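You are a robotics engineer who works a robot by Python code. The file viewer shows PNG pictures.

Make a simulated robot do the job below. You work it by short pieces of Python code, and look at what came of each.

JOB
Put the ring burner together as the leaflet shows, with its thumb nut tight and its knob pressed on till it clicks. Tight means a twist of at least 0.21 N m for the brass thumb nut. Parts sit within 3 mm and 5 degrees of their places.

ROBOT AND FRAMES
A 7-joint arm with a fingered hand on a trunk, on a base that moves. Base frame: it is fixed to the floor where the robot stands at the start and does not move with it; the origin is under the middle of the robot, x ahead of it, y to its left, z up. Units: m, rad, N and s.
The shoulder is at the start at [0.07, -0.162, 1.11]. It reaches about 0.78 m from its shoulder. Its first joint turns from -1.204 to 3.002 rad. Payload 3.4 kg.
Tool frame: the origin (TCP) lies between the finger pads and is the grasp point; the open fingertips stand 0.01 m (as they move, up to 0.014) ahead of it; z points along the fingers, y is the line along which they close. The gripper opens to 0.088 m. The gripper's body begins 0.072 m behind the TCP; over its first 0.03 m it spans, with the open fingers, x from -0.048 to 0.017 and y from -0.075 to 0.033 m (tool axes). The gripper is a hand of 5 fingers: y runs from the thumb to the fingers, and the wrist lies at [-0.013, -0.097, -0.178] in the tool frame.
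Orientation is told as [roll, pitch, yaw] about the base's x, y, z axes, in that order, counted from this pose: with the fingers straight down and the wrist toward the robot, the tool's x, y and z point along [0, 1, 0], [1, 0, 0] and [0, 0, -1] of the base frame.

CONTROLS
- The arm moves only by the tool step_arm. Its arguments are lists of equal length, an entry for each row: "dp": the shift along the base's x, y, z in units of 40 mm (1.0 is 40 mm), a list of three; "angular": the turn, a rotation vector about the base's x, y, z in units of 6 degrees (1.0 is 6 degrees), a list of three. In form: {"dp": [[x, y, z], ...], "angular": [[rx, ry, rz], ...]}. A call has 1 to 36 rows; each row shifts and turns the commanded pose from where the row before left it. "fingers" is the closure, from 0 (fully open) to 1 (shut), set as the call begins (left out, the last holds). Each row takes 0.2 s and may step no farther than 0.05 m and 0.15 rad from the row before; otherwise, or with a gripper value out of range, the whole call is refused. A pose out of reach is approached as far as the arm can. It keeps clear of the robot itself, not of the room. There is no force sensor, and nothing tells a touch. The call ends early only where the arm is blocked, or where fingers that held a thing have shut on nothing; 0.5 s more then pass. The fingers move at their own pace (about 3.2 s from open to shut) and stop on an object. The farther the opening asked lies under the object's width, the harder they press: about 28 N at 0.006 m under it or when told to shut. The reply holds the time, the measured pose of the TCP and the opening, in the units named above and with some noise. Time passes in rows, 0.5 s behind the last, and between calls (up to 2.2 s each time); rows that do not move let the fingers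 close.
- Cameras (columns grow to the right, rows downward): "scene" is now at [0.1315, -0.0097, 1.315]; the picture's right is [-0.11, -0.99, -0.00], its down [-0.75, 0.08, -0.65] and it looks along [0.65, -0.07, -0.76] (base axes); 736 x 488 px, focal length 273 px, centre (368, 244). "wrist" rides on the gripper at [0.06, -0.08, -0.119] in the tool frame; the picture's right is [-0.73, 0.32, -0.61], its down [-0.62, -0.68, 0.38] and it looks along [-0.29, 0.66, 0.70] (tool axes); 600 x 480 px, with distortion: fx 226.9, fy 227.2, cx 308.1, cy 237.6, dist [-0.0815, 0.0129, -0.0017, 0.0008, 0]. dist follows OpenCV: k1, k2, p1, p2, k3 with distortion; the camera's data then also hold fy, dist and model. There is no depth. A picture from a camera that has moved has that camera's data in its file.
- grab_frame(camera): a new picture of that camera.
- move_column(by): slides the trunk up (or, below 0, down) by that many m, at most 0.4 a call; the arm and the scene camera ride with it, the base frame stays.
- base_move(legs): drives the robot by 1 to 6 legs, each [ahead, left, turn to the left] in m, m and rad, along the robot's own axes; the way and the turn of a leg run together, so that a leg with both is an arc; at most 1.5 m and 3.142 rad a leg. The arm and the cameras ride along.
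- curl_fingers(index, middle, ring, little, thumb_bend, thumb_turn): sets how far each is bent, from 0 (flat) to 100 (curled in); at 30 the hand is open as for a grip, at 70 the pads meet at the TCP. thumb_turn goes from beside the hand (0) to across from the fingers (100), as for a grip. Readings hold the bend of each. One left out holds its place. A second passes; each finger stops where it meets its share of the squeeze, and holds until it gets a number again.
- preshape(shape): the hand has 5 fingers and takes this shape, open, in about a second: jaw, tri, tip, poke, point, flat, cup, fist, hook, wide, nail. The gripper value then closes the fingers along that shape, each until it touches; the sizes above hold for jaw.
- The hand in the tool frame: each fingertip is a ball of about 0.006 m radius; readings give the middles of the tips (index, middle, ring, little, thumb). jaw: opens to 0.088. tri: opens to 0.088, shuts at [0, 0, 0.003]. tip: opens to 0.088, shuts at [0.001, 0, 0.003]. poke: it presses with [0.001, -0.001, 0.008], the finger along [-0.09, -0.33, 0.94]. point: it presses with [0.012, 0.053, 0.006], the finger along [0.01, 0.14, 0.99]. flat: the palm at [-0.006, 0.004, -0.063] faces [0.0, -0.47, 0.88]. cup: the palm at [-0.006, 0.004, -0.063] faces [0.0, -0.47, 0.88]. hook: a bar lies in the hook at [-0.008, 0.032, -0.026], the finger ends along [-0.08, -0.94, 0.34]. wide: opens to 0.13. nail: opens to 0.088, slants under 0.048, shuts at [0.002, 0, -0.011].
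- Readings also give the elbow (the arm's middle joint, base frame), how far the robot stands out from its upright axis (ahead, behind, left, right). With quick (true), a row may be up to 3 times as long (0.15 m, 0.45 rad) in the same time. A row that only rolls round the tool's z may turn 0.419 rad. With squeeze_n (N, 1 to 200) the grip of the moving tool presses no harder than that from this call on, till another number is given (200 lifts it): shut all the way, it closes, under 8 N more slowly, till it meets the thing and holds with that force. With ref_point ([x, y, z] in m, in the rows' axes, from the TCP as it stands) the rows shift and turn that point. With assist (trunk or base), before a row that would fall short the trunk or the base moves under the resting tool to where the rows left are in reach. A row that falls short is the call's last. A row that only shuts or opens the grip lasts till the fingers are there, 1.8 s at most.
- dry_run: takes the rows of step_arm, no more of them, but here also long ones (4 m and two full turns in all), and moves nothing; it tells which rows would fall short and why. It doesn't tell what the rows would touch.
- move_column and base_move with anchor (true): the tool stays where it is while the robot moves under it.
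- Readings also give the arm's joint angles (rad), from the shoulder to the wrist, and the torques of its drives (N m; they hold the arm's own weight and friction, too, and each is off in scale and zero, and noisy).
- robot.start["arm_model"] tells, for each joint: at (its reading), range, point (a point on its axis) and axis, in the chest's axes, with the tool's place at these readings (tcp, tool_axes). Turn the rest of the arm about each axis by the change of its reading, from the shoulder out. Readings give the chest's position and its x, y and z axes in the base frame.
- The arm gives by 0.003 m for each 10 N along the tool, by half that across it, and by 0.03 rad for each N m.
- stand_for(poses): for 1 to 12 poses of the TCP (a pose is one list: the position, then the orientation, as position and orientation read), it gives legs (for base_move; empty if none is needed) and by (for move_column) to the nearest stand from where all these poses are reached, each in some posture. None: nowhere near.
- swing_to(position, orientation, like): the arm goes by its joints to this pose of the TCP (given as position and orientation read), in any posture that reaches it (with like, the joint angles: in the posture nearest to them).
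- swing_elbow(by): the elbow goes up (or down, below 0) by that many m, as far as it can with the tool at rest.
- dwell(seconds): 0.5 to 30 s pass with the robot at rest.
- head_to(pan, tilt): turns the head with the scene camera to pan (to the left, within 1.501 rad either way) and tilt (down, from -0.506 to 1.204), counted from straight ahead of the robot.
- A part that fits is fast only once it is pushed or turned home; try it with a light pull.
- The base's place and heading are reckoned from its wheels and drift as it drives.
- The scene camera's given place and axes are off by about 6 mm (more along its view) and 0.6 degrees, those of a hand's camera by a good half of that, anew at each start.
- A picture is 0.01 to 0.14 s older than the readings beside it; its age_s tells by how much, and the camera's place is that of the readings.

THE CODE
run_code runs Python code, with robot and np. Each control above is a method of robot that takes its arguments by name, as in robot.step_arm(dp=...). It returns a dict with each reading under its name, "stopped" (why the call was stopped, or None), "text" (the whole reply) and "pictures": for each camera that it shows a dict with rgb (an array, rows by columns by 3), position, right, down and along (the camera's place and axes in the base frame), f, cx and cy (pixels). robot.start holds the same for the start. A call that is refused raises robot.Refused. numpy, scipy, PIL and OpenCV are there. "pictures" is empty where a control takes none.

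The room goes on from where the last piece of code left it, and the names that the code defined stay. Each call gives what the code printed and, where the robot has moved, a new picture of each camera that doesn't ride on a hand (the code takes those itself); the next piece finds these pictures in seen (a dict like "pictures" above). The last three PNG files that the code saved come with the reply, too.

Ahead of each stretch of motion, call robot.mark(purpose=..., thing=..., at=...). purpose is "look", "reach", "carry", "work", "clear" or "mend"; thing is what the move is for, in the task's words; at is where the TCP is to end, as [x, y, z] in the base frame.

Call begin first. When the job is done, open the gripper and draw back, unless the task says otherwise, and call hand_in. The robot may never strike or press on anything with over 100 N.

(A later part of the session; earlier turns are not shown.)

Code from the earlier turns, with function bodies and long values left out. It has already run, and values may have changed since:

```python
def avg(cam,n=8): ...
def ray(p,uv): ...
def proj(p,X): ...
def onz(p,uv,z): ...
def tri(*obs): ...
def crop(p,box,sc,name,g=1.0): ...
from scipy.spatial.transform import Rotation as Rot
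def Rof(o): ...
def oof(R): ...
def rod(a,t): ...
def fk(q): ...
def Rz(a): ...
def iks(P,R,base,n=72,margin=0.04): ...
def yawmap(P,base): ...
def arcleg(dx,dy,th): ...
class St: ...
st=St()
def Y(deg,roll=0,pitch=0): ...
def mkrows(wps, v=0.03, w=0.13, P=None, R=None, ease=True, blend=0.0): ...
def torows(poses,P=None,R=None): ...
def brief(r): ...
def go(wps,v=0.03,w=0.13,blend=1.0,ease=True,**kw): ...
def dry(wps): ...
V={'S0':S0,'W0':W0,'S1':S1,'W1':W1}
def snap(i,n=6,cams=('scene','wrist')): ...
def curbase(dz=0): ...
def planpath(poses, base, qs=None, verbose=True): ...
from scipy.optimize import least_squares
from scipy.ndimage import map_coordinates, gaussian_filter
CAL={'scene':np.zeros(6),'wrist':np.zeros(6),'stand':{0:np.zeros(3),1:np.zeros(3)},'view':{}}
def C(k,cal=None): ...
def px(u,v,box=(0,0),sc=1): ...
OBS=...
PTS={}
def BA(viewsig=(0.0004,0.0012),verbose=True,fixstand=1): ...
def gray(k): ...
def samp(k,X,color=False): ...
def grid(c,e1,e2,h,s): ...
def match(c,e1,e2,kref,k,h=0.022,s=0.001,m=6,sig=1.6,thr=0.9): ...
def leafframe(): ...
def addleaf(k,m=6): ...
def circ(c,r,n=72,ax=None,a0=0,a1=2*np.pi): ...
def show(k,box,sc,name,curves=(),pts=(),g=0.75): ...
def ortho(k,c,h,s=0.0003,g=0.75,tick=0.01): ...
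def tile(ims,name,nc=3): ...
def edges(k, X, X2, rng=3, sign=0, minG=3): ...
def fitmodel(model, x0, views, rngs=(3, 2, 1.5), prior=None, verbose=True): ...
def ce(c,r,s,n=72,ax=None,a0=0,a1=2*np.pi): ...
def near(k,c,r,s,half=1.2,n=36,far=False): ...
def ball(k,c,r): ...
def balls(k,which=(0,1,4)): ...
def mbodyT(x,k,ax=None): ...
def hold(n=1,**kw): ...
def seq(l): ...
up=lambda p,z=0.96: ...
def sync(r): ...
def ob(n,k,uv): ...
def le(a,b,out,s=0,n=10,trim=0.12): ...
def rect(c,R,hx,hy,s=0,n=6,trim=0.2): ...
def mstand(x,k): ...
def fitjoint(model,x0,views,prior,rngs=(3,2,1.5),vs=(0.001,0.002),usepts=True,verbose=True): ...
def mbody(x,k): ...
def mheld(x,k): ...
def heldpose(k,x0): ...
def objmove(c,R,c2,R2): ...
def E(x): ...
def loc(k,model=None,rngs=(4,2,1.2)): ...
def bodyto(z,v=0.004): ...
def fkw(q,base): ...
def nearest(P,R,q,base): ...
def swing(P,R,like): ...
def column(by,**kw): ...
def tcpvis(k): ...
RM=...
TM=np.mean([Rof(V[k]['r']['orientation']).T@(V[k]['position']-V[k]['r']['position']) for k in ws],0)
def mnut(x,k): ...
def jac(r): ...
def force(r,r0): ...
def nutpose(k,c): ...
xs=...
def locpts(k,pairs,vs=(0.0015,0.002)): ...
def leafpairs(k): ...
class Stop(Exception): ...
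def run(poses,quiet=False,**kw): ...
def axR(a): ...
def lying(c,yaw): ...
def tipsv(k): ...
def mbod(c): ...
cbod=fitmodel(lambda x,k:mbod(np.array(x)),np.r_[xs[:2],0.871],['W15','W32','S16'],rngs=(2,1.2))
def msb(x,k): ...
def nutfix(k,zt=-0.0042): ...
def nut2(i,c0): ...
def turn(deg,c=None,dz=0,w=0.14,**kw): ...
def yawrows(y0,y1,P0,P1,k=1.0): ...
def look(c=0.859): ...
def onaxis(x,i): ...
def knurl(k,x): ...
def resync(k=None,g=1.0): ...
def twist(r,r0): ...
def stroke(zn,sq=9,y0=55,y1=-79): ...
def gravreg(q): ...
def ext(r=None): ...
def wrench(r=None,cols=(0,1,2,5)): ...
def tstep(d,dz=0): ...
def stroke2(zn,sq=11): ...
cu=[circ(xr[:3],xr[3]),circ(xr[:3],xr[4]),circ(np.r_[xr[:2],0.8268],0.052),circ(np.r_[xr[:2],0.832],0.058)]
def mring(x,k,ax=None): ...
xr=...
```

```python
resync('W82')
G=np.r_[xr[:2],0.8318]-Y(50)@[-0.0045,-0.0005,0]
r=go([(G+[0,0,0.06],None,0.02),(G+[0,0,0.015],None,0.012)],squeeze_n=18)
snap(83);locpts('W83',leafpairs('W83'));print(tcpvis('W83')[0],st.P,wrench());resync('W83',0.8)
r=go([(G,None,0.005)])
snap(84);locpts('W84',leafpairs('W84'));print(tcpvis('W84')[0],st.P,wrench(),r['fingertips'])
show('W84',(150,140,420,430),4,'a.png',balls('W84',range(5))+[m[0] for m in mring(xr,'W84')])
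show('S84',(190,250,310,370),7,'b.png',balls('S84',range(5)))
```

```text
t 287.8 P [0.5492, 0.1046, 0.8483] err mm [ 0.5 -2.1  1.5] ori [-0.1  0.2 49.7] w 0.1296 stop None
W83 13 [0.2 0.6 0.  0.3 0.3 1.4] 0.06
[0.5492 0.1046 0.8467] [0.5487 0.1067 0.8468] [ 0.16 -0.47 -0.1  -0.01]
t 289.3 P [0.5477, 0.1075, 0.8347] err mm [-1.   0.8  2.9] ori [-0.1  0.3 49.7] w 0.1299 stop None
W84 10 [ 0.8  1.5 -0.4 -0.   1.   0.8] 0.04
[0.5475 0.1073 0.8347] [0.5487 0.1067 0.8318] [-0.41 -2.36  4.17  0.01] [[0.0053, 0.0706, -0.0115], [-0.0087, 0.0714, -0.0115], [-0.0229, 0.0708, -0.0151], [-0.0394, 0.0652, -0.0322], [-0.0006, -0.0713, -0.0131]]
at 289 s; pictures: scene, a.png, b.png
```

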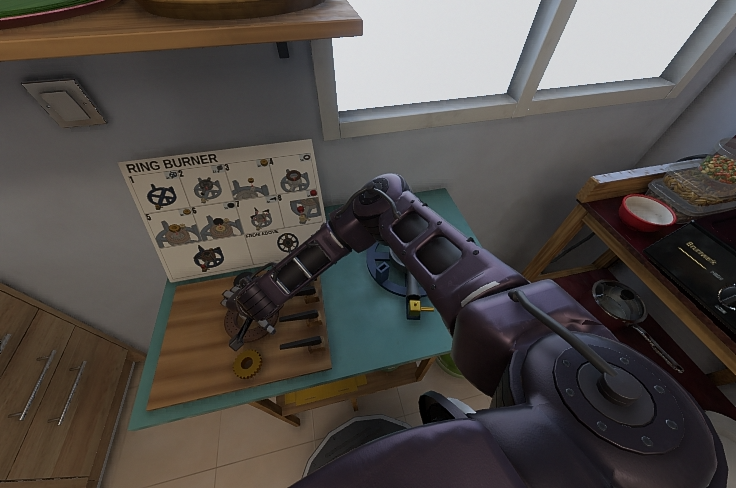

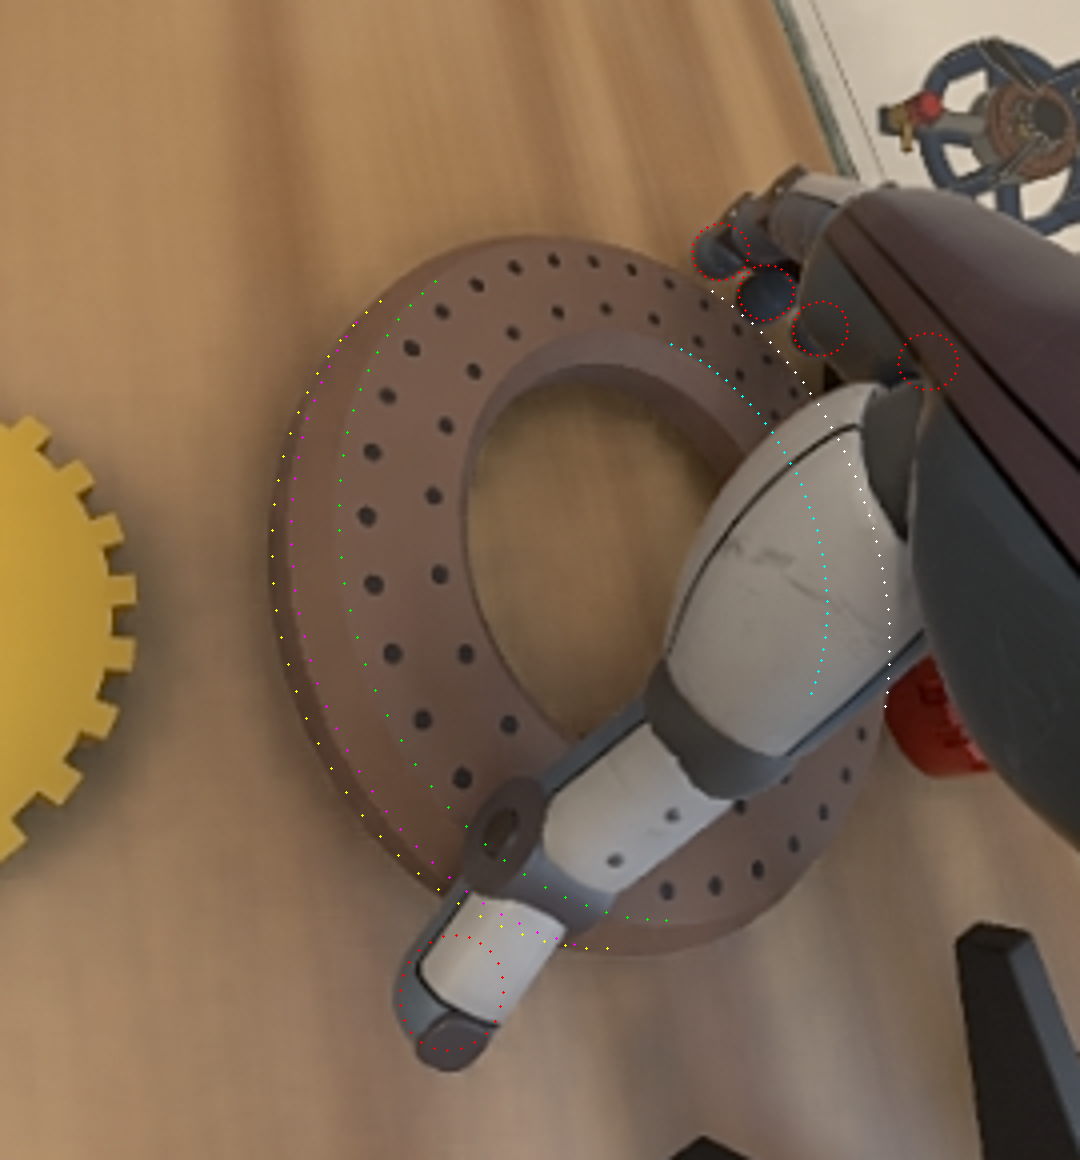

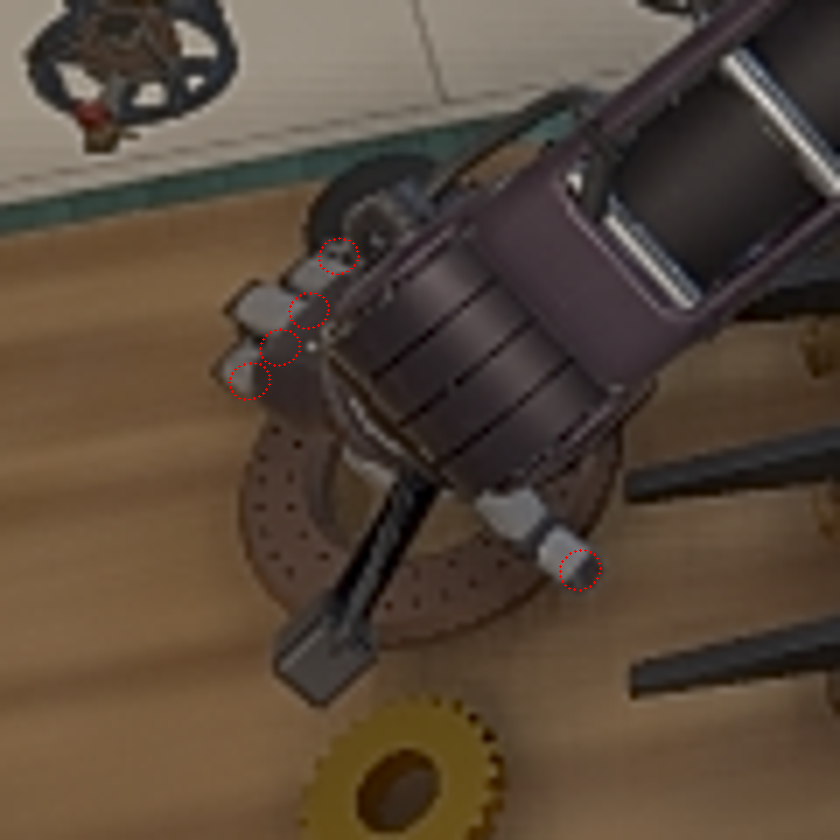

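```python
def toolray(uv):
    c=CAL['wrist'];Rm=RM@Rot.from_rotvec(c[3:]).as_matrix();p=dict(V['W0']);p.update(position=TM+RM@c[:3],right=Rm[:,0],down=Rm[:,1],along=Rm[:,2]);return p['position'],ray(p,uv)[0]
def atx(uv,x): o,d=toolray(uv);return o+d*(x-o[0])/d[0]
for k,uv in [('W84',px(497,828,(150,140),4)),('W29',px(368,750,(200,180),5)),('W4',px(505,582,(150,180),4)),('W22',px(405,660,(200,180),5)),('W31',px(370,712,(240,210),8))]:
    t=np.array(V[k]['r']['fingertips'][4])
    for xx in (0.006,0.008):
        ip=atx(uv,xx);d=t-ip;print(k,V[k]['r']['bend'][4],xx,'IP',ip,'tip',t,'len',np.round(np.hypot(d[1],d[2]),4),'out deg',np.round(np.degrees(np.arctan2(-d[1],d[2]))))
for k,uv in [('W84',px(742,208,(150,140),4)),('W29',px(548,203,(200,180),5)),('W22',px(532,238,(200,180),5)),('W31',px(480,222,(240,210),8))]:
    t=np.array(V[k]['r']['fingertips'][0]);ip=atx(uv,t[0]+0.0075);d=t-ip;print(k,V[k]['r']['bend'][0],'DIP',ip,'tip',t,np.round(np.hypot(d[1],d[2]),4),np.round(np.degrees(np.arctan2(d[1],d[2]))))
print(V['W84']['r']['bend'],ext())
show('S29',(315,215,395,290),12,'a.png',balls('S29'))
```

```text
W84 0.0 0.006 IP [ 0.006  -0.0548 -0.0206] tip [-0.0006 -0.0713 -0.0131] len 0.0182 out deg 66.0
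W84 0.0 0.008 IP [ 0.008  -0.0559 -0.0246] tip [-0.0006 -0.0713 -0.0131] len 0.0193 out deg 53.0
W29 35.0 0.006 IP [ 0.006  -0.0452 -0.0121] tip [ 0.0009 -0.05    0.0011] len 0.0141 out deg 20.0
W29 35.0 0.008 IP [ 0.008  -0.0466 -0.0165] tip [ 0.0009 -0.05    0.0011] len 0.0179 out deg 11.0
W4 40.0 0.006 IP [ 0.006  -0.0427 -0.0129] tip [ 0.0001 -0.0396  0.001 ] len 0.0143 out deg -12.0
W4 40.0 0.008 IP [ 0.008  -0.0442 -0.0172] tip [ 0.0001 -0.0396  0.001 ] len 0.0188 out deg -14.0
W22 50.0 0.006 IP [ 0.006  -0.0342 -0.0115] tip [-0.0003 -0.027   0.0021] len 0.0154 out deg -28.0
W22 50.0 0.008 IP [ 0.008  -0.0361 -0.0158] tip [-0.0003 -0.027   0.0021] len 0.0201 out deg -27.0
W31 59.0 0.006 IP [ 0.006  -0.0255 -0.0107] tip [ 0.0009 -0.0175  0.0024] len 0.0154 out deg -31.0
W31 59.0 0.008 IP [ 0.008  -0.0277 -0.0151] tip [ 0.0009 -0.0175  0.0024] len 0.0203 out deg -30.0
W84 13.0 DIP [ 0.0128  0.0622 -0.0286] tip [ 0.0053  0.0706 -0.0115] 0.0191 26.0
W29 32.0 DIP [ 0.0149  0.0371 -0.0114] tip [0.0074 0.0463 0.0028] 0.0169 33.0
W22 51.0 DIP [ 0.0143  0.0303 -0.0103] tip [0.0068 0.0271 0.0045] 0.0152 -12.0
W31 63.0 DIP [ 0.0148  0.0198 -0.0091] tip [0.0073 0.014  0.0031] 0.0135 -25.0
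[13.0, 15.0, 12.0, 0.0, 0.0, 100.0] [-0.76   -0.9907 -0.6947 -0.401   0.1084  0.1805  0.0277]
at 289 s; pictures: a.png
```

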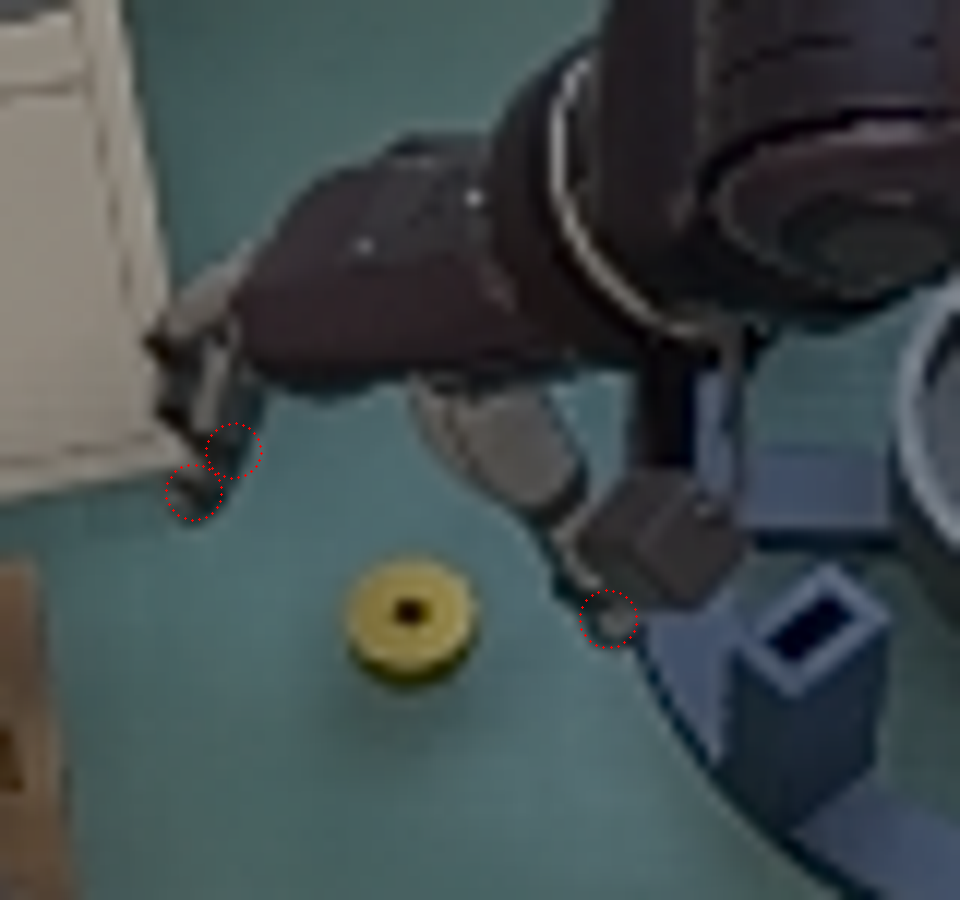

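```python
xi=fitmodel(lambda x,k:[near(k,np.r_[xr[:2],xr[2]-x[1]],x[0],1,1.0,far=True),near(k,np.r_[xr[:2],xr[2]-x[2]],x[0],[0,-.7,.7],0.7,far=True)],[0.034,0.0057,0.0137],['W84','W83','W21','W16','W3','W4'],rngs=(2.5,1.2));print('inner r, dz1, dz2',xi)
Rg=Y(45,0,-6);G=np.r_[xr[:2]-0.0468*Rz(np.radians(45))[:2,0],0.8443];print(Rg,G)
robot.mark(purpose='reach',thing='burner ring',at=[float(v) for v in G])
r=go([((0.548,0.105,0.872),Y(48),0.015)])
st.r=robot.preshape(shape='tri')
r=go([(G+[0.012,0.012,0.03],Rg,0.004),(G+[0,0,0.024],Rg,0.005)],fingers=0.5)
snap(85);locpts('W85',leafpairs('W85'));print(tcpvis('W85')[0],st.P,wrench(),r['fingertips'])
x=fitmodel(lambda x,k:mring(np.r_[x,xr[2:]],k),xr[:2],['W85'],rngs=(3,2,1.2));print(x,xr[:2])
show('W85',(100,100,450,480),3,'a.png',balls('W85',range(5))+[m[0] for m in mring(xr,'W85')])
show('S85',(190,250,330,390),7,'b.png',balls('S85',range(5)))
```

```text
{'W84': (14, 0.13), 'W83': (18, 0.12), 'W21': (36, 0.03), 'W16': (36, 0.17), 'W3': (32, 0.26), 'W4': (34, 0.23)}
inner r, dz1, dz2 [0.0327 0.0043 0.0137]
[[-0.7071  0.7032  0.0739]
 [ 0.7071  0.7032  0.0739]
 [-0.      0.1045 -0.9945]] [0.5187 0.0703 0.8443]
t 290.4 P [0.5487, 0.1044, 0.8722] err mm [ 0.7 -0.6  0.2] ori [-0.2  0.3 47.5] w 0.1299 stop None
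t 294.3 P [0.5184, 0.0724, 0.8699] err mm [-0.3  2.1  1.6] ori [ 0.1 -6.1 44.7] w 0.0433 stop None
W85 18 [ 0.8  1.3 -0.4 -0.1  1.1  1.5] 0.04
[0.5191 0.07   0.8699] [0.5187 0.0703 0.8683] [-0.02 -0.2   0.87 -0.02] [[0.0067, 0.0288, 0.0025], [-0.0073, 0.028, 0.0032], [-0.0213, -0.0064, -0.0457], [-0.0305, -0.0073, -0.0517], [0.0002, -0.0286, 0.0037]]
{'W85': (88, 0.18)}
[0.5518 0.103 ] [0.5518 0.1034]
at 294 s; pictures: scene, a.png, b.png
```

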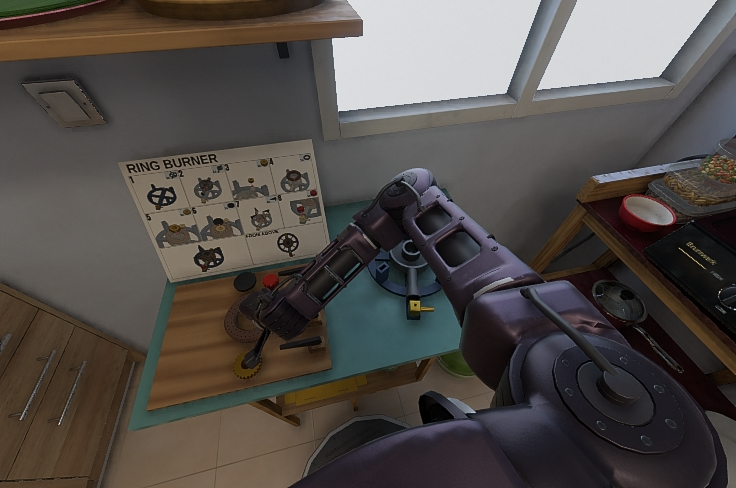

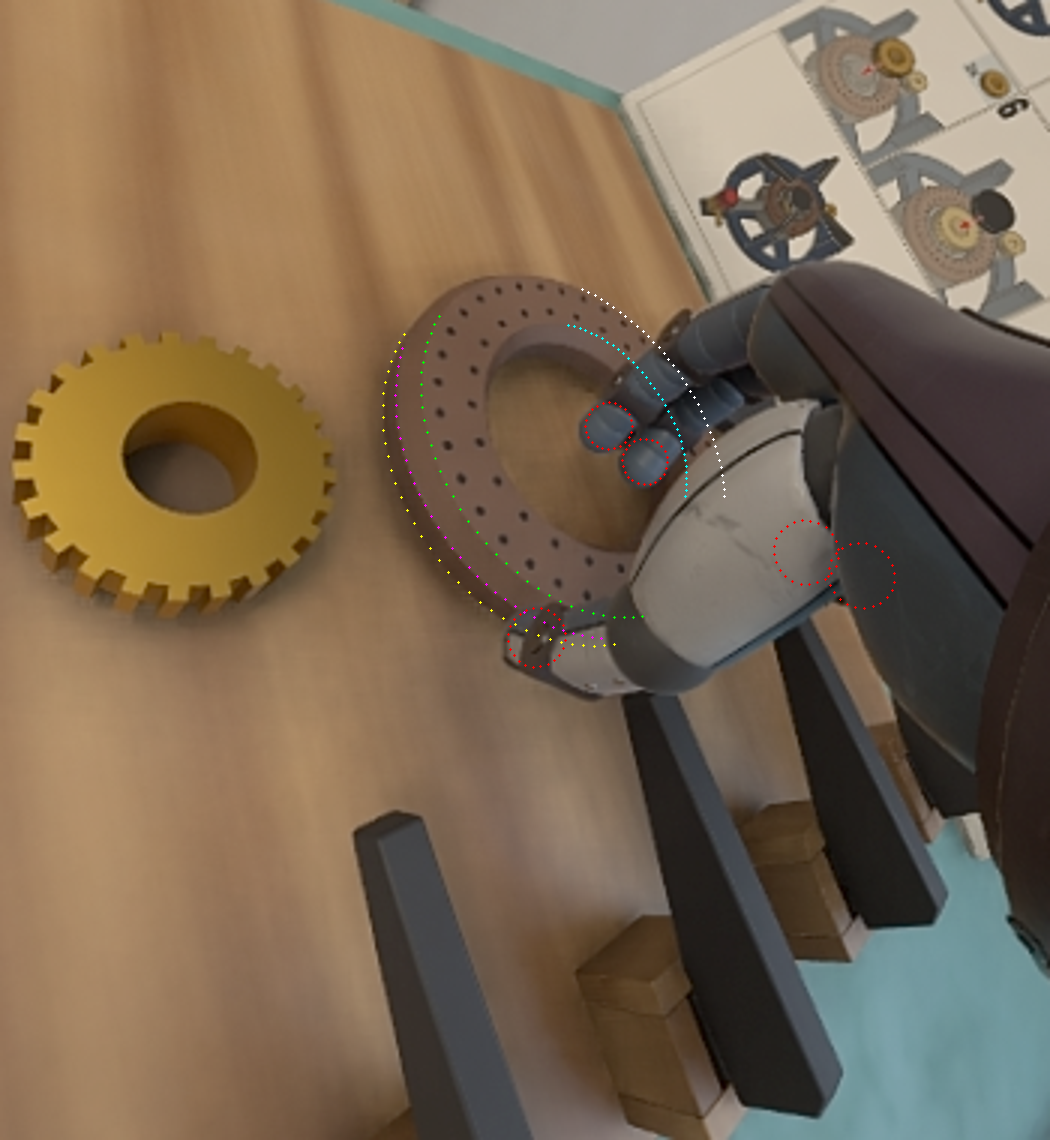

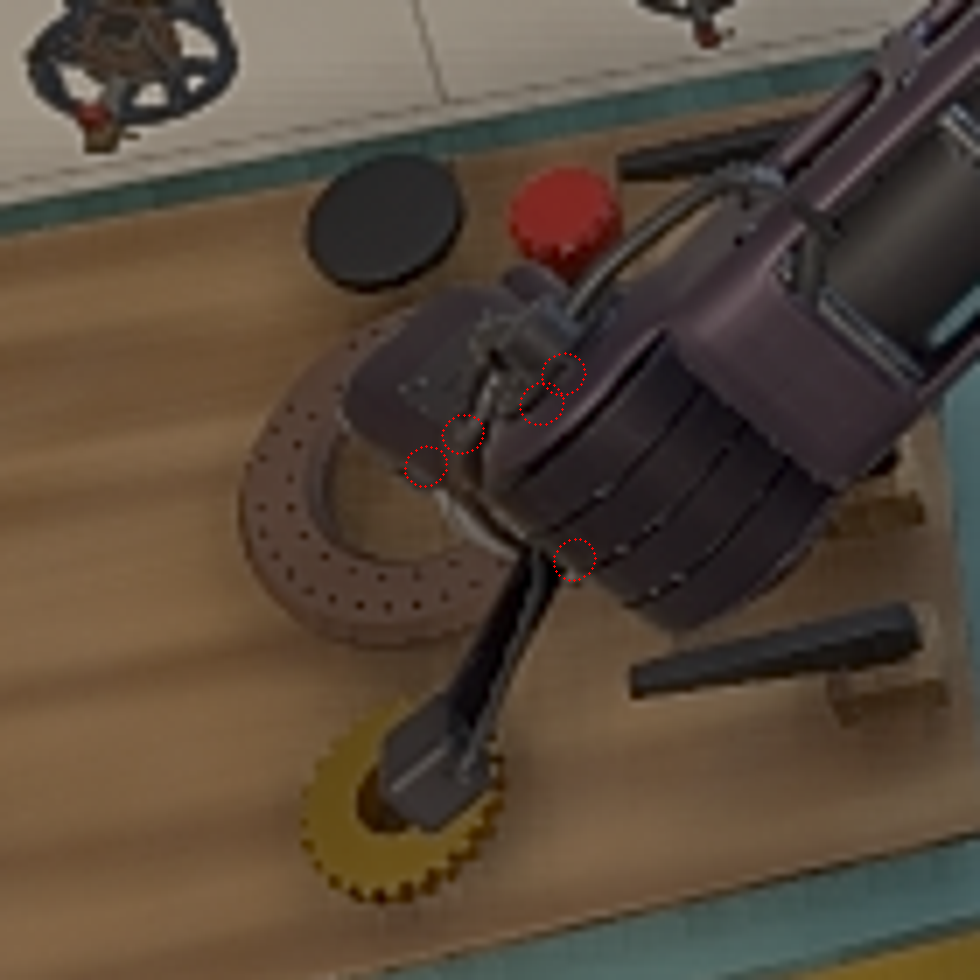

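```python
resync('W85');G=np.r_[xr[:2]-0.0463*Rz(np.radians(45))[:2,0],0.8445]
r=go([(G,None,0.007)],fingers=0.57)
snap(86);locpts('W86',leafpairs('W86'));print(tcpvis('W86')[0],st.P,wrench())
assert np.linalg.norm(wrench()[:3])<3.5
r=hold(1,fingers=1.0,squeeze_n=22);print(r['fingertips'],wrench())
snap(87);locpts('W87',leafpairs('W87'))
xr[3:]=[0.056,0.038,0.0602,0.0057,0.0137]
def mring2(x,k):
    ax=E([x[3],x[4],0]);c=np.array(x[:3]);zz=ax[:,2];d=V[k]['position']-V[k]['c0'];a=np.arctan2(d[1],d[0])
    f=lambda cc,r,s,a,h,n=40:ce(cc,r,s,n,ax,a-h,a+h)
    return [f(c,xr[3],-1,a,1.2),f(c,xr[4],1,a+np.pi,1.5),f(c-xr[6]*zz,xr[5],-1,a,0.9),f(c-xr[7]*zz,xr[5],0,a,1.1),f(c,xr[3],0,a+np.pi,0.7),f(c-xr[6]*zz,xr[5],0,a-1.75,0.35,16)]
def ringpose(k,c,t=(0,0),rngs=(4,2.5,1.2)):
    V[k]['c0']=np.array(c);x=fitmodel(mring2,np.r_[c,t],[k],rngs=rngs);P,R=tcpvis(k);print('ring',x[:3],np.degrees(x[3:]),'in tool',R.T@(x[:3]-P),R.T@E([x[3],x[4],0])[:,2]);return x
xg=ringpose('W87',xr[:3])
show('W87',(220,140,420,350),5,'a.png',[m[0] for m in mring2(xg,'W87')])
```

```text
t 295.6 P [0.5182, 0.0719, 0.843] err mm [-0.9  1.2 -1.5] ori [ 0.1 -6.  44.7] w 0.0379 stop None
W86 18 [ 0.2 -0.5  0.1  0.   0.1 -0.1] 0.03
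[0.518  0.0717 0.8438] [0.5191 0.0707 0.8445] [-0.25 -0.91  0.81  0.02]
t 297.1 P [0.5179, 0.0717, 0.8427] err mm [-1.2  1.  -1.8] ori [ 0.1 -6.  44.7] w 0.0187 stop None
[[0.0073, 0.0167, 0.0033], [-0.0078, 0.016, 0.0029], [-0.0208, -0.0063, -0.0513], [-0.0297, -0.0061, -0.0558], [0.0007, -0.0169, 0.0018]] [-0.76  0.1   0.32 -0.02]
W87 18 [ 0.1 -0.6  0.3  0.1  0.1  0. ] 0.03
{'W87': (97, 0.19)}
ring [0.5525 0.1034 0.8486] [-0.0356 -0.2847] in tool [-0.0019  0.0473 -0.0001] [ 0.004   0.1027 -0.9947]
at 297 s; pictures: scene, a.png
```

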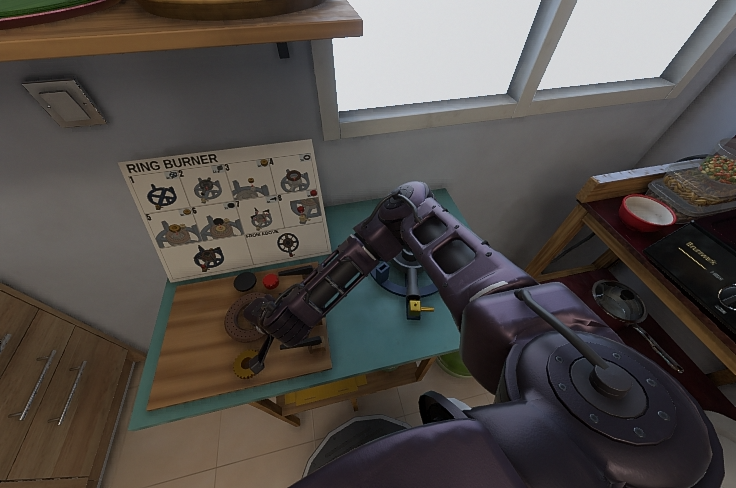

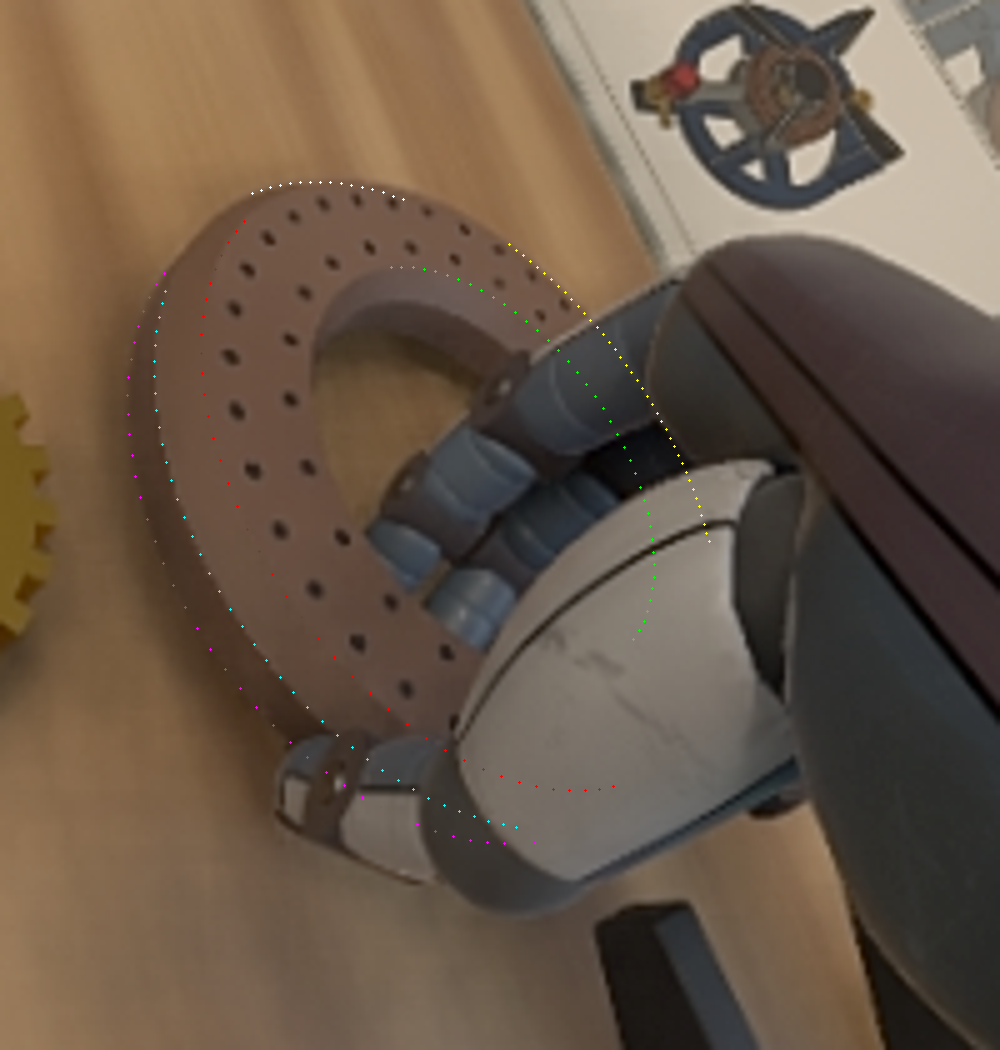

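```python
robot.mark(purpose='carry',thing='burner ring',at=[0.62,-0.335,0.872])
r=go([(st.P+[0,0.003,0.015],None,0.004)]);print(r['fingertips'],wrench())
snap(88);locpts('W88',leafpairs('W88'));xg=ringpose('W88',xg[:3]+[0,0.003,0.013],rngs=(5,3,2,1.2))
show('W88',(220,140,420,350),5,'a.png',[m[0] for m in mring2(xg,'W88')])
```

```text
t 298.5 P [0.519, 0.0739, 0.8594] err mm [-0.1  0.2 -0.1] ori [ 0.1 -5.8 44.7] w 0.018 stop None
[[0.0073, 0.0167, 0.0033], [-0.007, 0.016, 0.0046], [-0.021, -0.0045, -0.0553], [-0.0314, -0.0056, -0.0589], [-0.0006, -0.0153, 0.0022]] [ 0.02  0.35 -4.31 -0.03]
W88 18 [-0.4  0.1 -0.   0.5 -0.3  0.5] 0.04
{'W88': (73, 0.26)}
ring [0.5503 0.1044 0.8677] [-3.0369  0.9671] in tool [-0.0007  0.0435 -0.0048] [ 0.0257  0.1511 -0.9882]
at 298 s; pictures: scene, a.png
```

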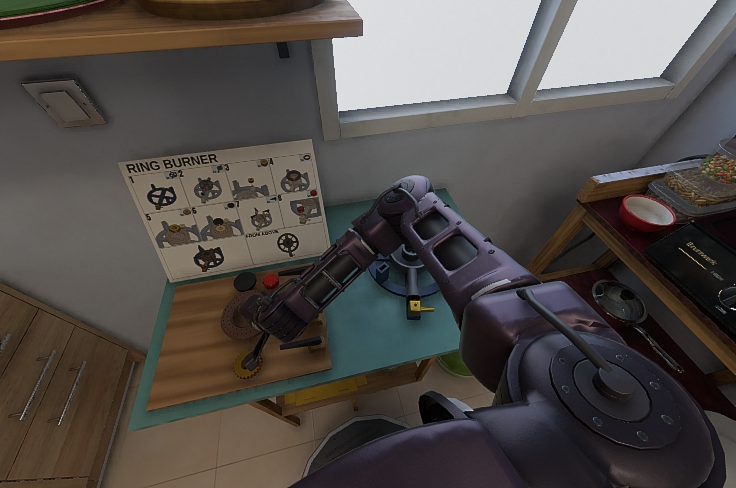

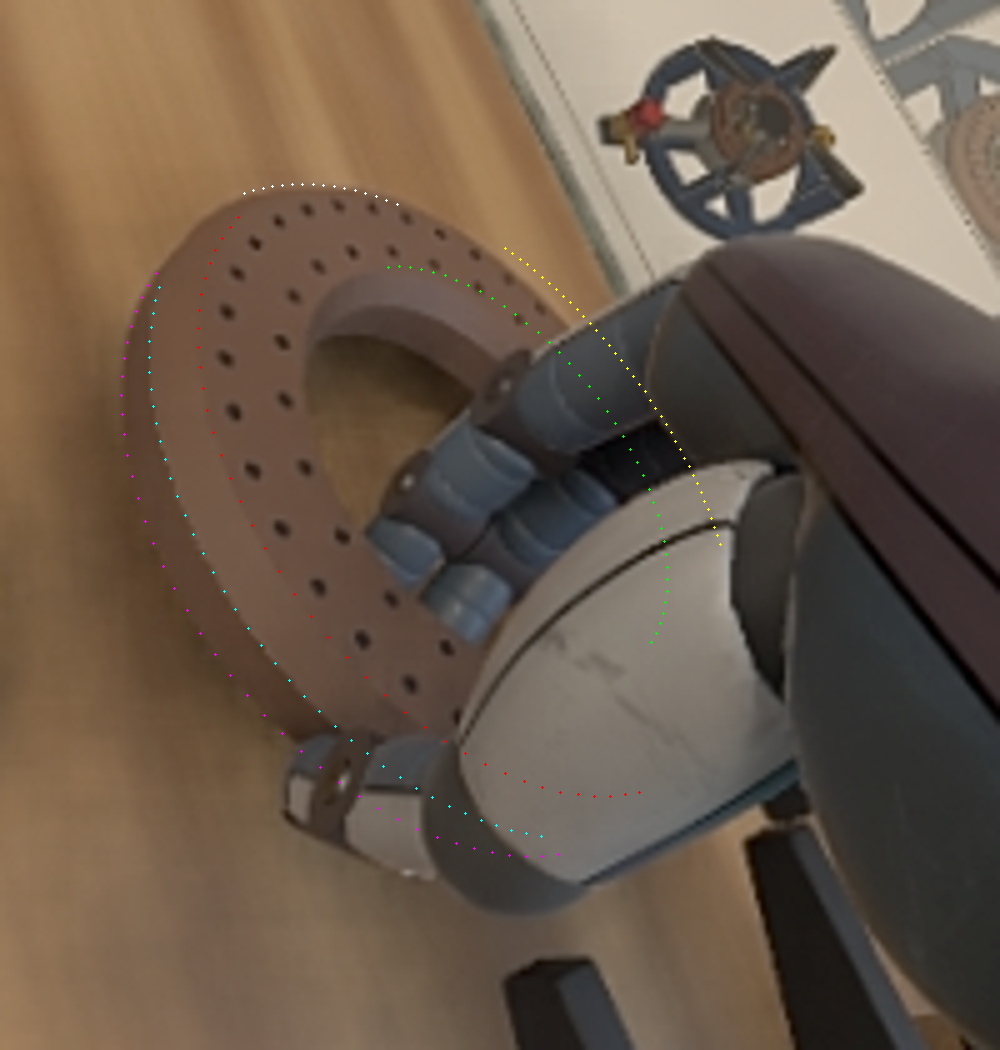

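```python
from scipy.ndimage import maximum_filter
def dots(k,box):
    g=np.log(gray(k)+5);d=gaussian_filter(g,3.0)-gaussian_filter(g,1.0);m=(d==maximum_filter(d,5))&(d>0.10);o=[]
    for v,u in zip(*np.where(m)):
        if box[0]<u<box[2] and box[1]<v<box[3]:
            rg=V[k]['rgb'][v-5:v+6,u-5:u+6].reshape(-1,3).astype(float);md=np.median(rg,0)
            if not(md[0]>md[1]*1.15 and md[2]>0.6*md[0]): continue
            w=np.clip(d[v-3:v+4,u-3:u+4]-0.4*d[v,u],0,None);a=np.arange(-3,4)
            if w[[0,-1]].sum()+w[:,[0,-1]].sum()>0.12*w.sum(): continue
            o.append((u+(w.sum(0)@a)/w.sum(),v+(w.sum(1)@a)/w.sum()))
    return np.array(o)
for k in ('W84','W82'):
    U=dots(k,(170,170,350,400));X=onz(C(k),U,xr[2])-xr[:3];rr=np.hypot(X[:,0],X[:,1]);aa=np.degrees(np.arctan2(X[:,1],X[:,0]))
    for lo,hi in((0.04,0.046),(0.049,0.055)):
        m=(rr>lo)&(rr<hi);print(k,m.sum(),np.median(rr[m]),rr[m].std(),np.round(np.sort(aa[m]),1))
st.r=robot.dwell(seconds=1.0);snap(89,cams=('wrist',))
U1=dots('W88',(240,170,350,300));U2=dots('W89',(240,170,350,300));D=U2[:,None]-U1[None];j=np.linalg.norm(D,axis=2).argmin(1);print(np.round(D[np.arange(len(U2)),j],2).T)
```

```text
W84 5 0.042641638225859084 0.0007136435534555302 [-148.1  -88.7  -73.2   31.8   47.3]
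W84 6 0.05197758932640418 0.0004517794065348487 [-108.4  -98.4  -88.5  -78.5   31.4   42.1]
W82 11 0.04210256524250003 9.45893166363965e-05 [-177.8 -162.8 -147.8 -132.7 -117.8 -102.8  -87.8  -57.9  -43.   -27.9
  -13.2]
W82 14 0.05153342399133003 0.0007452453327540494 [-167.8 -157.8 -147.9 -137.8 -127.8 -117.9 -107.9  -97.8  -88.   -75.7
  -38.   -28.   -18.1   -8.1]
[[-0.    0.01  0.11]
 [-0.02 -0.11 -0.08]]
at 299 s; pictures: scene
```

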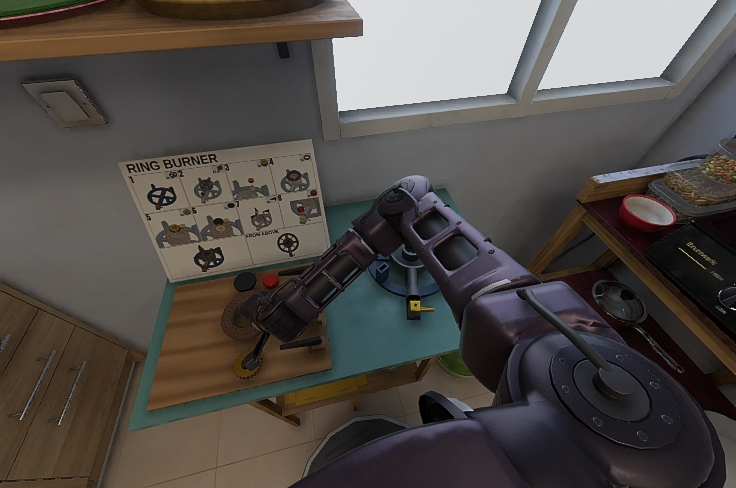

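```python
DM=np.vstack([circ([0,0,0],0.0421,24),circ([0,0,0],0.0515,36)])
def dots(k,box):
    g=np.log(gray(k)+5);d=gaussian_filter(g,2.6)-gaussian_filter(g,0.9);gs=gaussian_filter(g,1.1);gy,gx=np.gradient(gs);gyy,gxy=np.gradient(gy);gxx=np.gradient(gx,axis=1)
    det=gxx*gyy-gxy**2;m=(d==maximum_filter(d,5))&(d>0.05)&(det>0.12*(gxx+gyy)**2);o=[];sub=lambda a,b,c:0.5*(a-c)/(a-2*b+c)
    for v,u in zip(*np.where(m)):
        if box[0]<u<box[2] and box[1]<v<box[3]: o.append((u+sub(*d[v,u-1:u+2]),v+sub(*d[v-1:v+2,u])))
    return np.array(o)
def ringdots(k,x):
    U=dots(k,(150,100,450,440));p=C(k);x=np.array(x,float);f=lambda x:proj(p,x[:3]+DM@E(x[3:]).T)
    for thr in (4,3,2,1.2,0.8):
        D=np.linalg.norm(f(x)[:,None]-U[None],axis=2);j=D.argmin(1);m=D.min(1)<thr;x0=x.copy()
        x=least_squares(lambda x:np.r_[(f(x)[m]-U[j[m]]).ravel(),(x-x0)/[.02,.02,.02,.3,.3,.3]],x,loss='cauchy',f_scale=thr/3,x_scale=[.001]*3+[.02]*3).x
    P,R=tcpvis(k);zz=E(x[3:])[:,2];print('ring',m.sum(),np.round(np.median(D.min(1)[m]),2),x[:3],'normal deg',np.degrees(zz[:2]),'in tool',R.T@(x[:3]-P),R.T@zz);return x
def follow(x,k0,k1):
    P0,R0_=tcpvis(k0);P1,R1=tcpvis(k1);D=R1@R0_.T;return np.r_[P1+D@(x[:3]-P0),Rot.from_matrix(D@E(x[3:])).as_euler('xyz')]
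x87=ringdots('W87',np.r_[xr[:3],0,0,np.radians(2.2)])
x=follow(x87,'W87','W88');P,R=tcpvis('W88');D=rod(R[:,0],np.radians(3));x=np.r_[P+D@(x[:3]-P),Rot.from_matrix(D@E(x[3:])).as_euler('xyz')]
xg=ringdots('W88',x)
show('W88',(220,140,420,350),4,'a.png',[xg[:3]+DM@E(xg[3:]).T])
def level(c,zz,c2,dyaw=0):
    D=Rz(np.radians(dyaw))@Rot.align_vectors([[0,0,1.]],[zz])[0].as_matrix();return np.array(c2)+D@(st.P-c),D@st.R
Pt,Rt=level(xg[:3],E(xg[3:])[:,2],np.r_[cbod[:2],0.90],20);print(Pt,np.degrees(oof(Rt)))
dry([(st.P+[0,0,0.075],None),(Pt+[0,0,0.04],Rt),(Pt-[0,0,0.026],Rt)])
```

```text
ring 33 0.12 [0.552  0.1031 0.8494] normal deg [-0.0457 -0.1461] in tool [-0.0017  0.0468 -0.0011] [-0.0011  0.1034 -0.9946]
ring 33 0.16 [0.5537 0.1077 0.8617] normal deg [2.5147 1.5931] in tool [-0.0008  0.0477  0.0017] [-0.0112  0.1526 -0.9882]
[ 0.6353 -0.3501  0.8953] [-0.6597 -8.9055 65.0856]
every row is in reach
fingertips at the last pose, as now bent (base frame): [[0.635, -0.331, 0.867], [0.648, -0.337, 0.867], [0.648, -0.369, 0.922], [0.656, -0.374, 0.926], [0.628, -0.363, 0.864]]
at 299 s; pictures: scene, a.png
```

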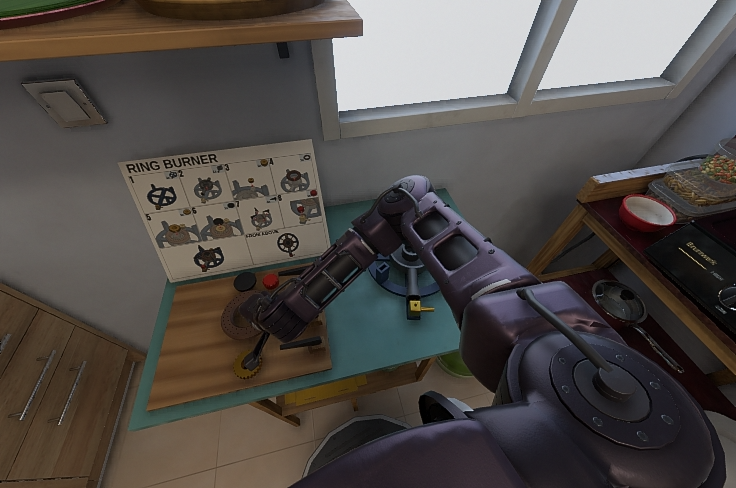

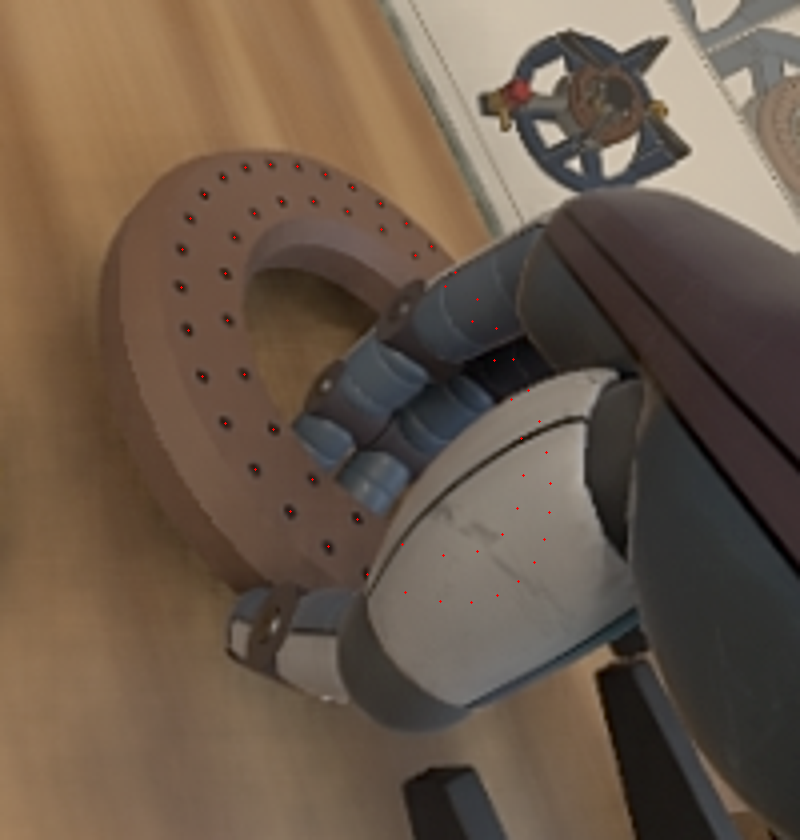

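```python
r=go([(st.P+[0,0.003,0.075],Y(48,-0.6,-9),0.018),(Pt+[0,0,0.042],Rt,0.028),(Pt,Rt,0.012)],blend=1.2)
snap(90);loc('W90',lambda x,k:mstand(xs,k));print(r['fingertips'],wrench())
xg=ringdots('W90',follow(xg,'W88','W90'));print(cbod)
show('W90',(0,0,600,480),2,'a.png',[xg[:3]+DM@E(xg[3:]).T,np.vstack([m[0] for m in msb(0,'W90')])])
show('S90',(350,200,470,330),7,'b.png')
```

```text
t 304.9 P [0.636, -0.3502, 0.8943] err mm [ 0.7 -0.1 -1. ] ori [-1.  -8.8 64.9] w 0.0185 stop None
W90 206 0.18 [-0.4 -0.5  0.5  0.9  1.5  0.2]
[[0.0073, 0.0167, 0.0033], [-0.0032, 0.0144, 0.0034], [-0.021, -0.0045, -0.0553], [-0.0314, -0.0056, -0.0589], [0.0025, -0.0173, 0.002]] [ 0.09 -0.26 -3.34  0.01]
ring 34 0.13 [ 0.655  -0.3073  0.8994] normal deg [ 2.856 -0.084] in tool [0.     0.0471 0.0024] [-0.061   0.1725 -0.9832]
[ 0.6561 -0.3064  0.8708]
at 305 s; pictures: scene, a.png, b.png
```

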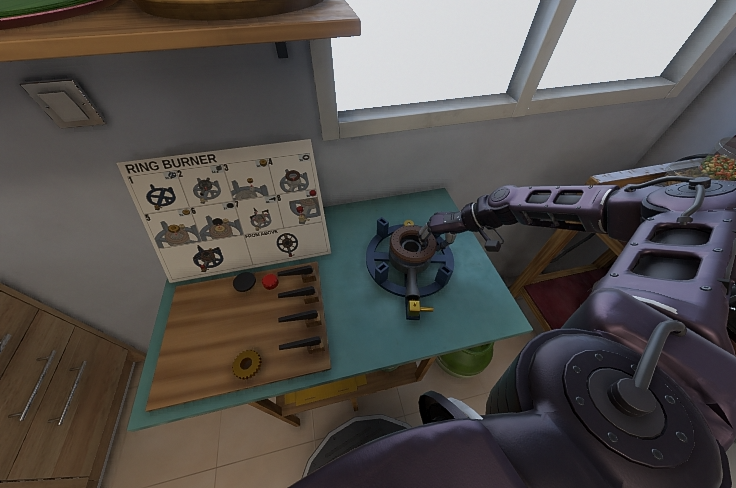

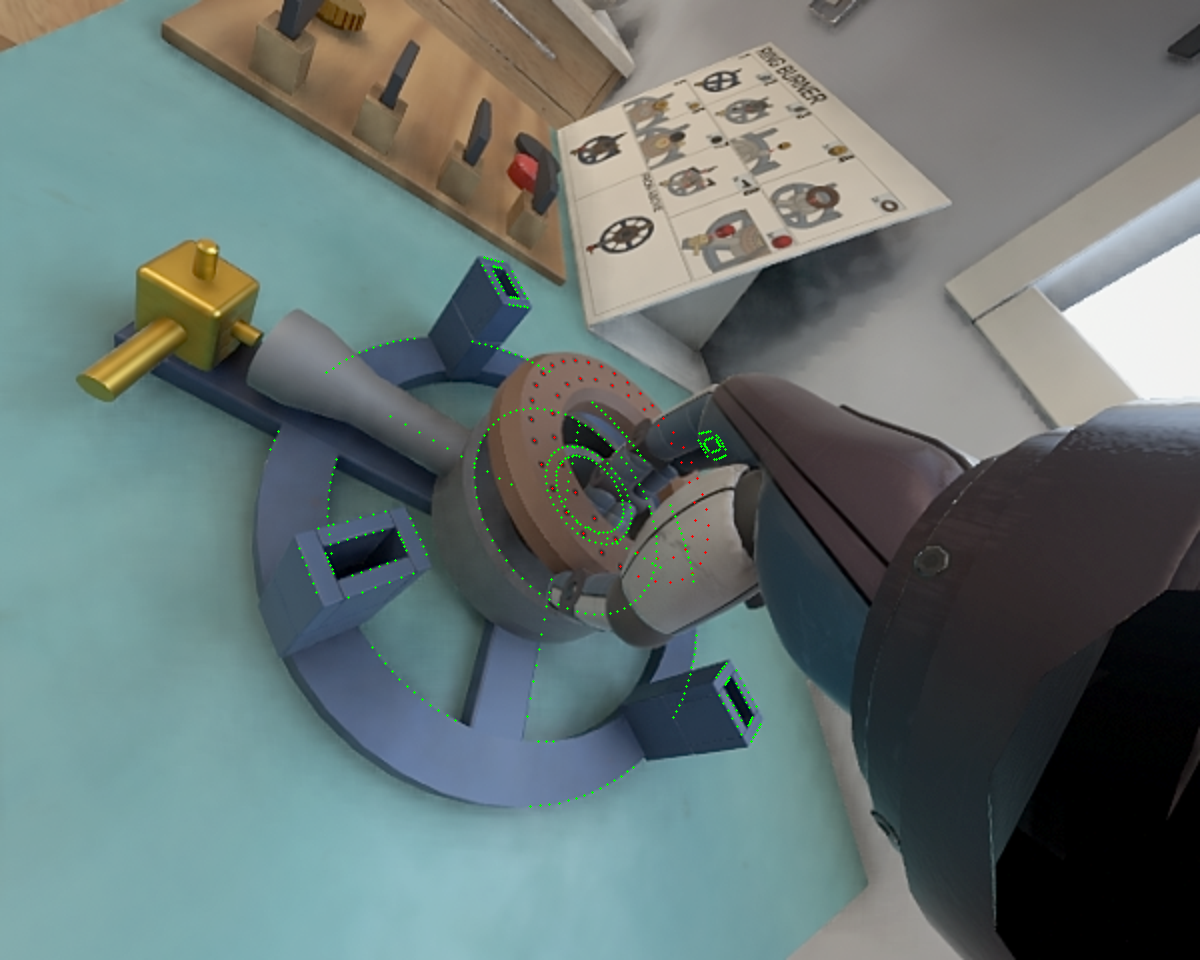

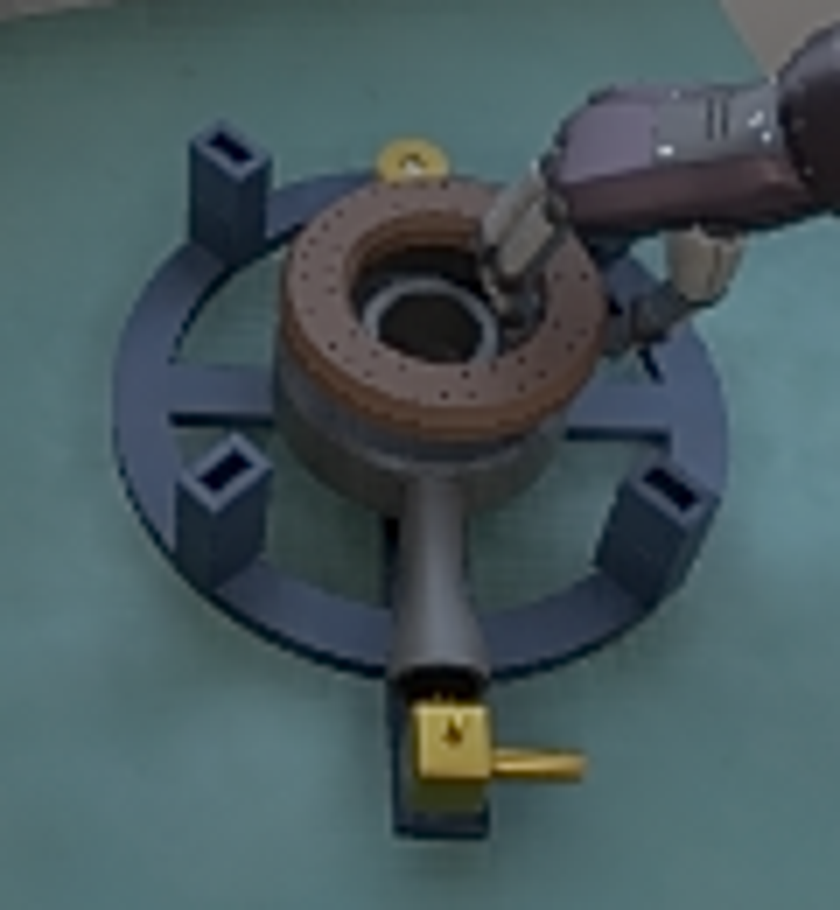

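```python
Pt,Rt=level(xg[:3],E(xg[3:])[:,2],np.r_[cbod[:2],0.8855])
r=go([(Pt,Rt,0.005)])
snap(91);loc('W91',lambda x,k:mstand(xs,k));print(r['fingertips'],wrench())
xg=ringdots('W91',follow(xg,'W90','W91'))
Pt,Rt=level(xg[:3],E(xg[3:])[:,2],np.r_[cbod[:2],0.879])
r=go([(Pt+[0,0,0.005],Rt,0.002),(Pt,Rt,0.0025)],blend=0)
snap(92);loc('W92',lambda x,k:mstand(xs,k));print(r['fingertips'],wrench())
xg=ringdots('W92',follow(xg,'W91','W92'))
tile([show('W92',(200,150,400,350),4,None),show('S92',(370,210,460,300),8.9,None)],'a.png')
```

```text
t 306.4 P [0.6348, -0.3477, 0.879] err mm [-1.8  1.5 -1.5] ori [-3.2 -9.9 65. ] w 0.0181 stop None
W91 198 0.18 [-0.4 -0.6 -1.4 -1.2  0.  -1.6]
[[0.0091, 0.0161, 0.0034], [-0.0097, 0.0165, 0.0045], [-0.021, -0.0045, -0.0553], [-0.0314, -0.0056, -0.0589], [0.0009, -0.0175, 0.0021]] [ 1.01  0.62 -4.92  0.  ]
ring 31 0.16 [ 0.6572 -0.3067  0.8831] normal deg [ 4.322  -0.2301] in tool [-0.0019  0.0468  0.0048] [-0.1261  0.1983 -0.972 ]
t 307.5 P [0.6354, -0.3476, 0.8761] err mm [-0.4  1.3  1.1] ori [ -7.2 -11.6  65.8] w 0.0181 stop None
W92 195 0.17 [-1.  -0.5 -0.7 -1.5  0.3  0.4]
[[0.0091, 0.0154, 0.0037], [-0.008, 0.0162, 0.0036], [-0.021, -0.0045, -0.0553], [-0.0314, -0.0056, -0.0589], [0.0009, -0.0175, 0.0021]] [ 1.65 -0.18 -1.6  -0.05]
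ring 33 0.17 [ 0.6555 -0.3051  0.8795] normal deg [ 2.0346 -1.2418] in tool [-0.001   0.0471  0.0048] [-0.1636  0.196  -0.9669]
at 308 s; pictures: scene, a.png
```

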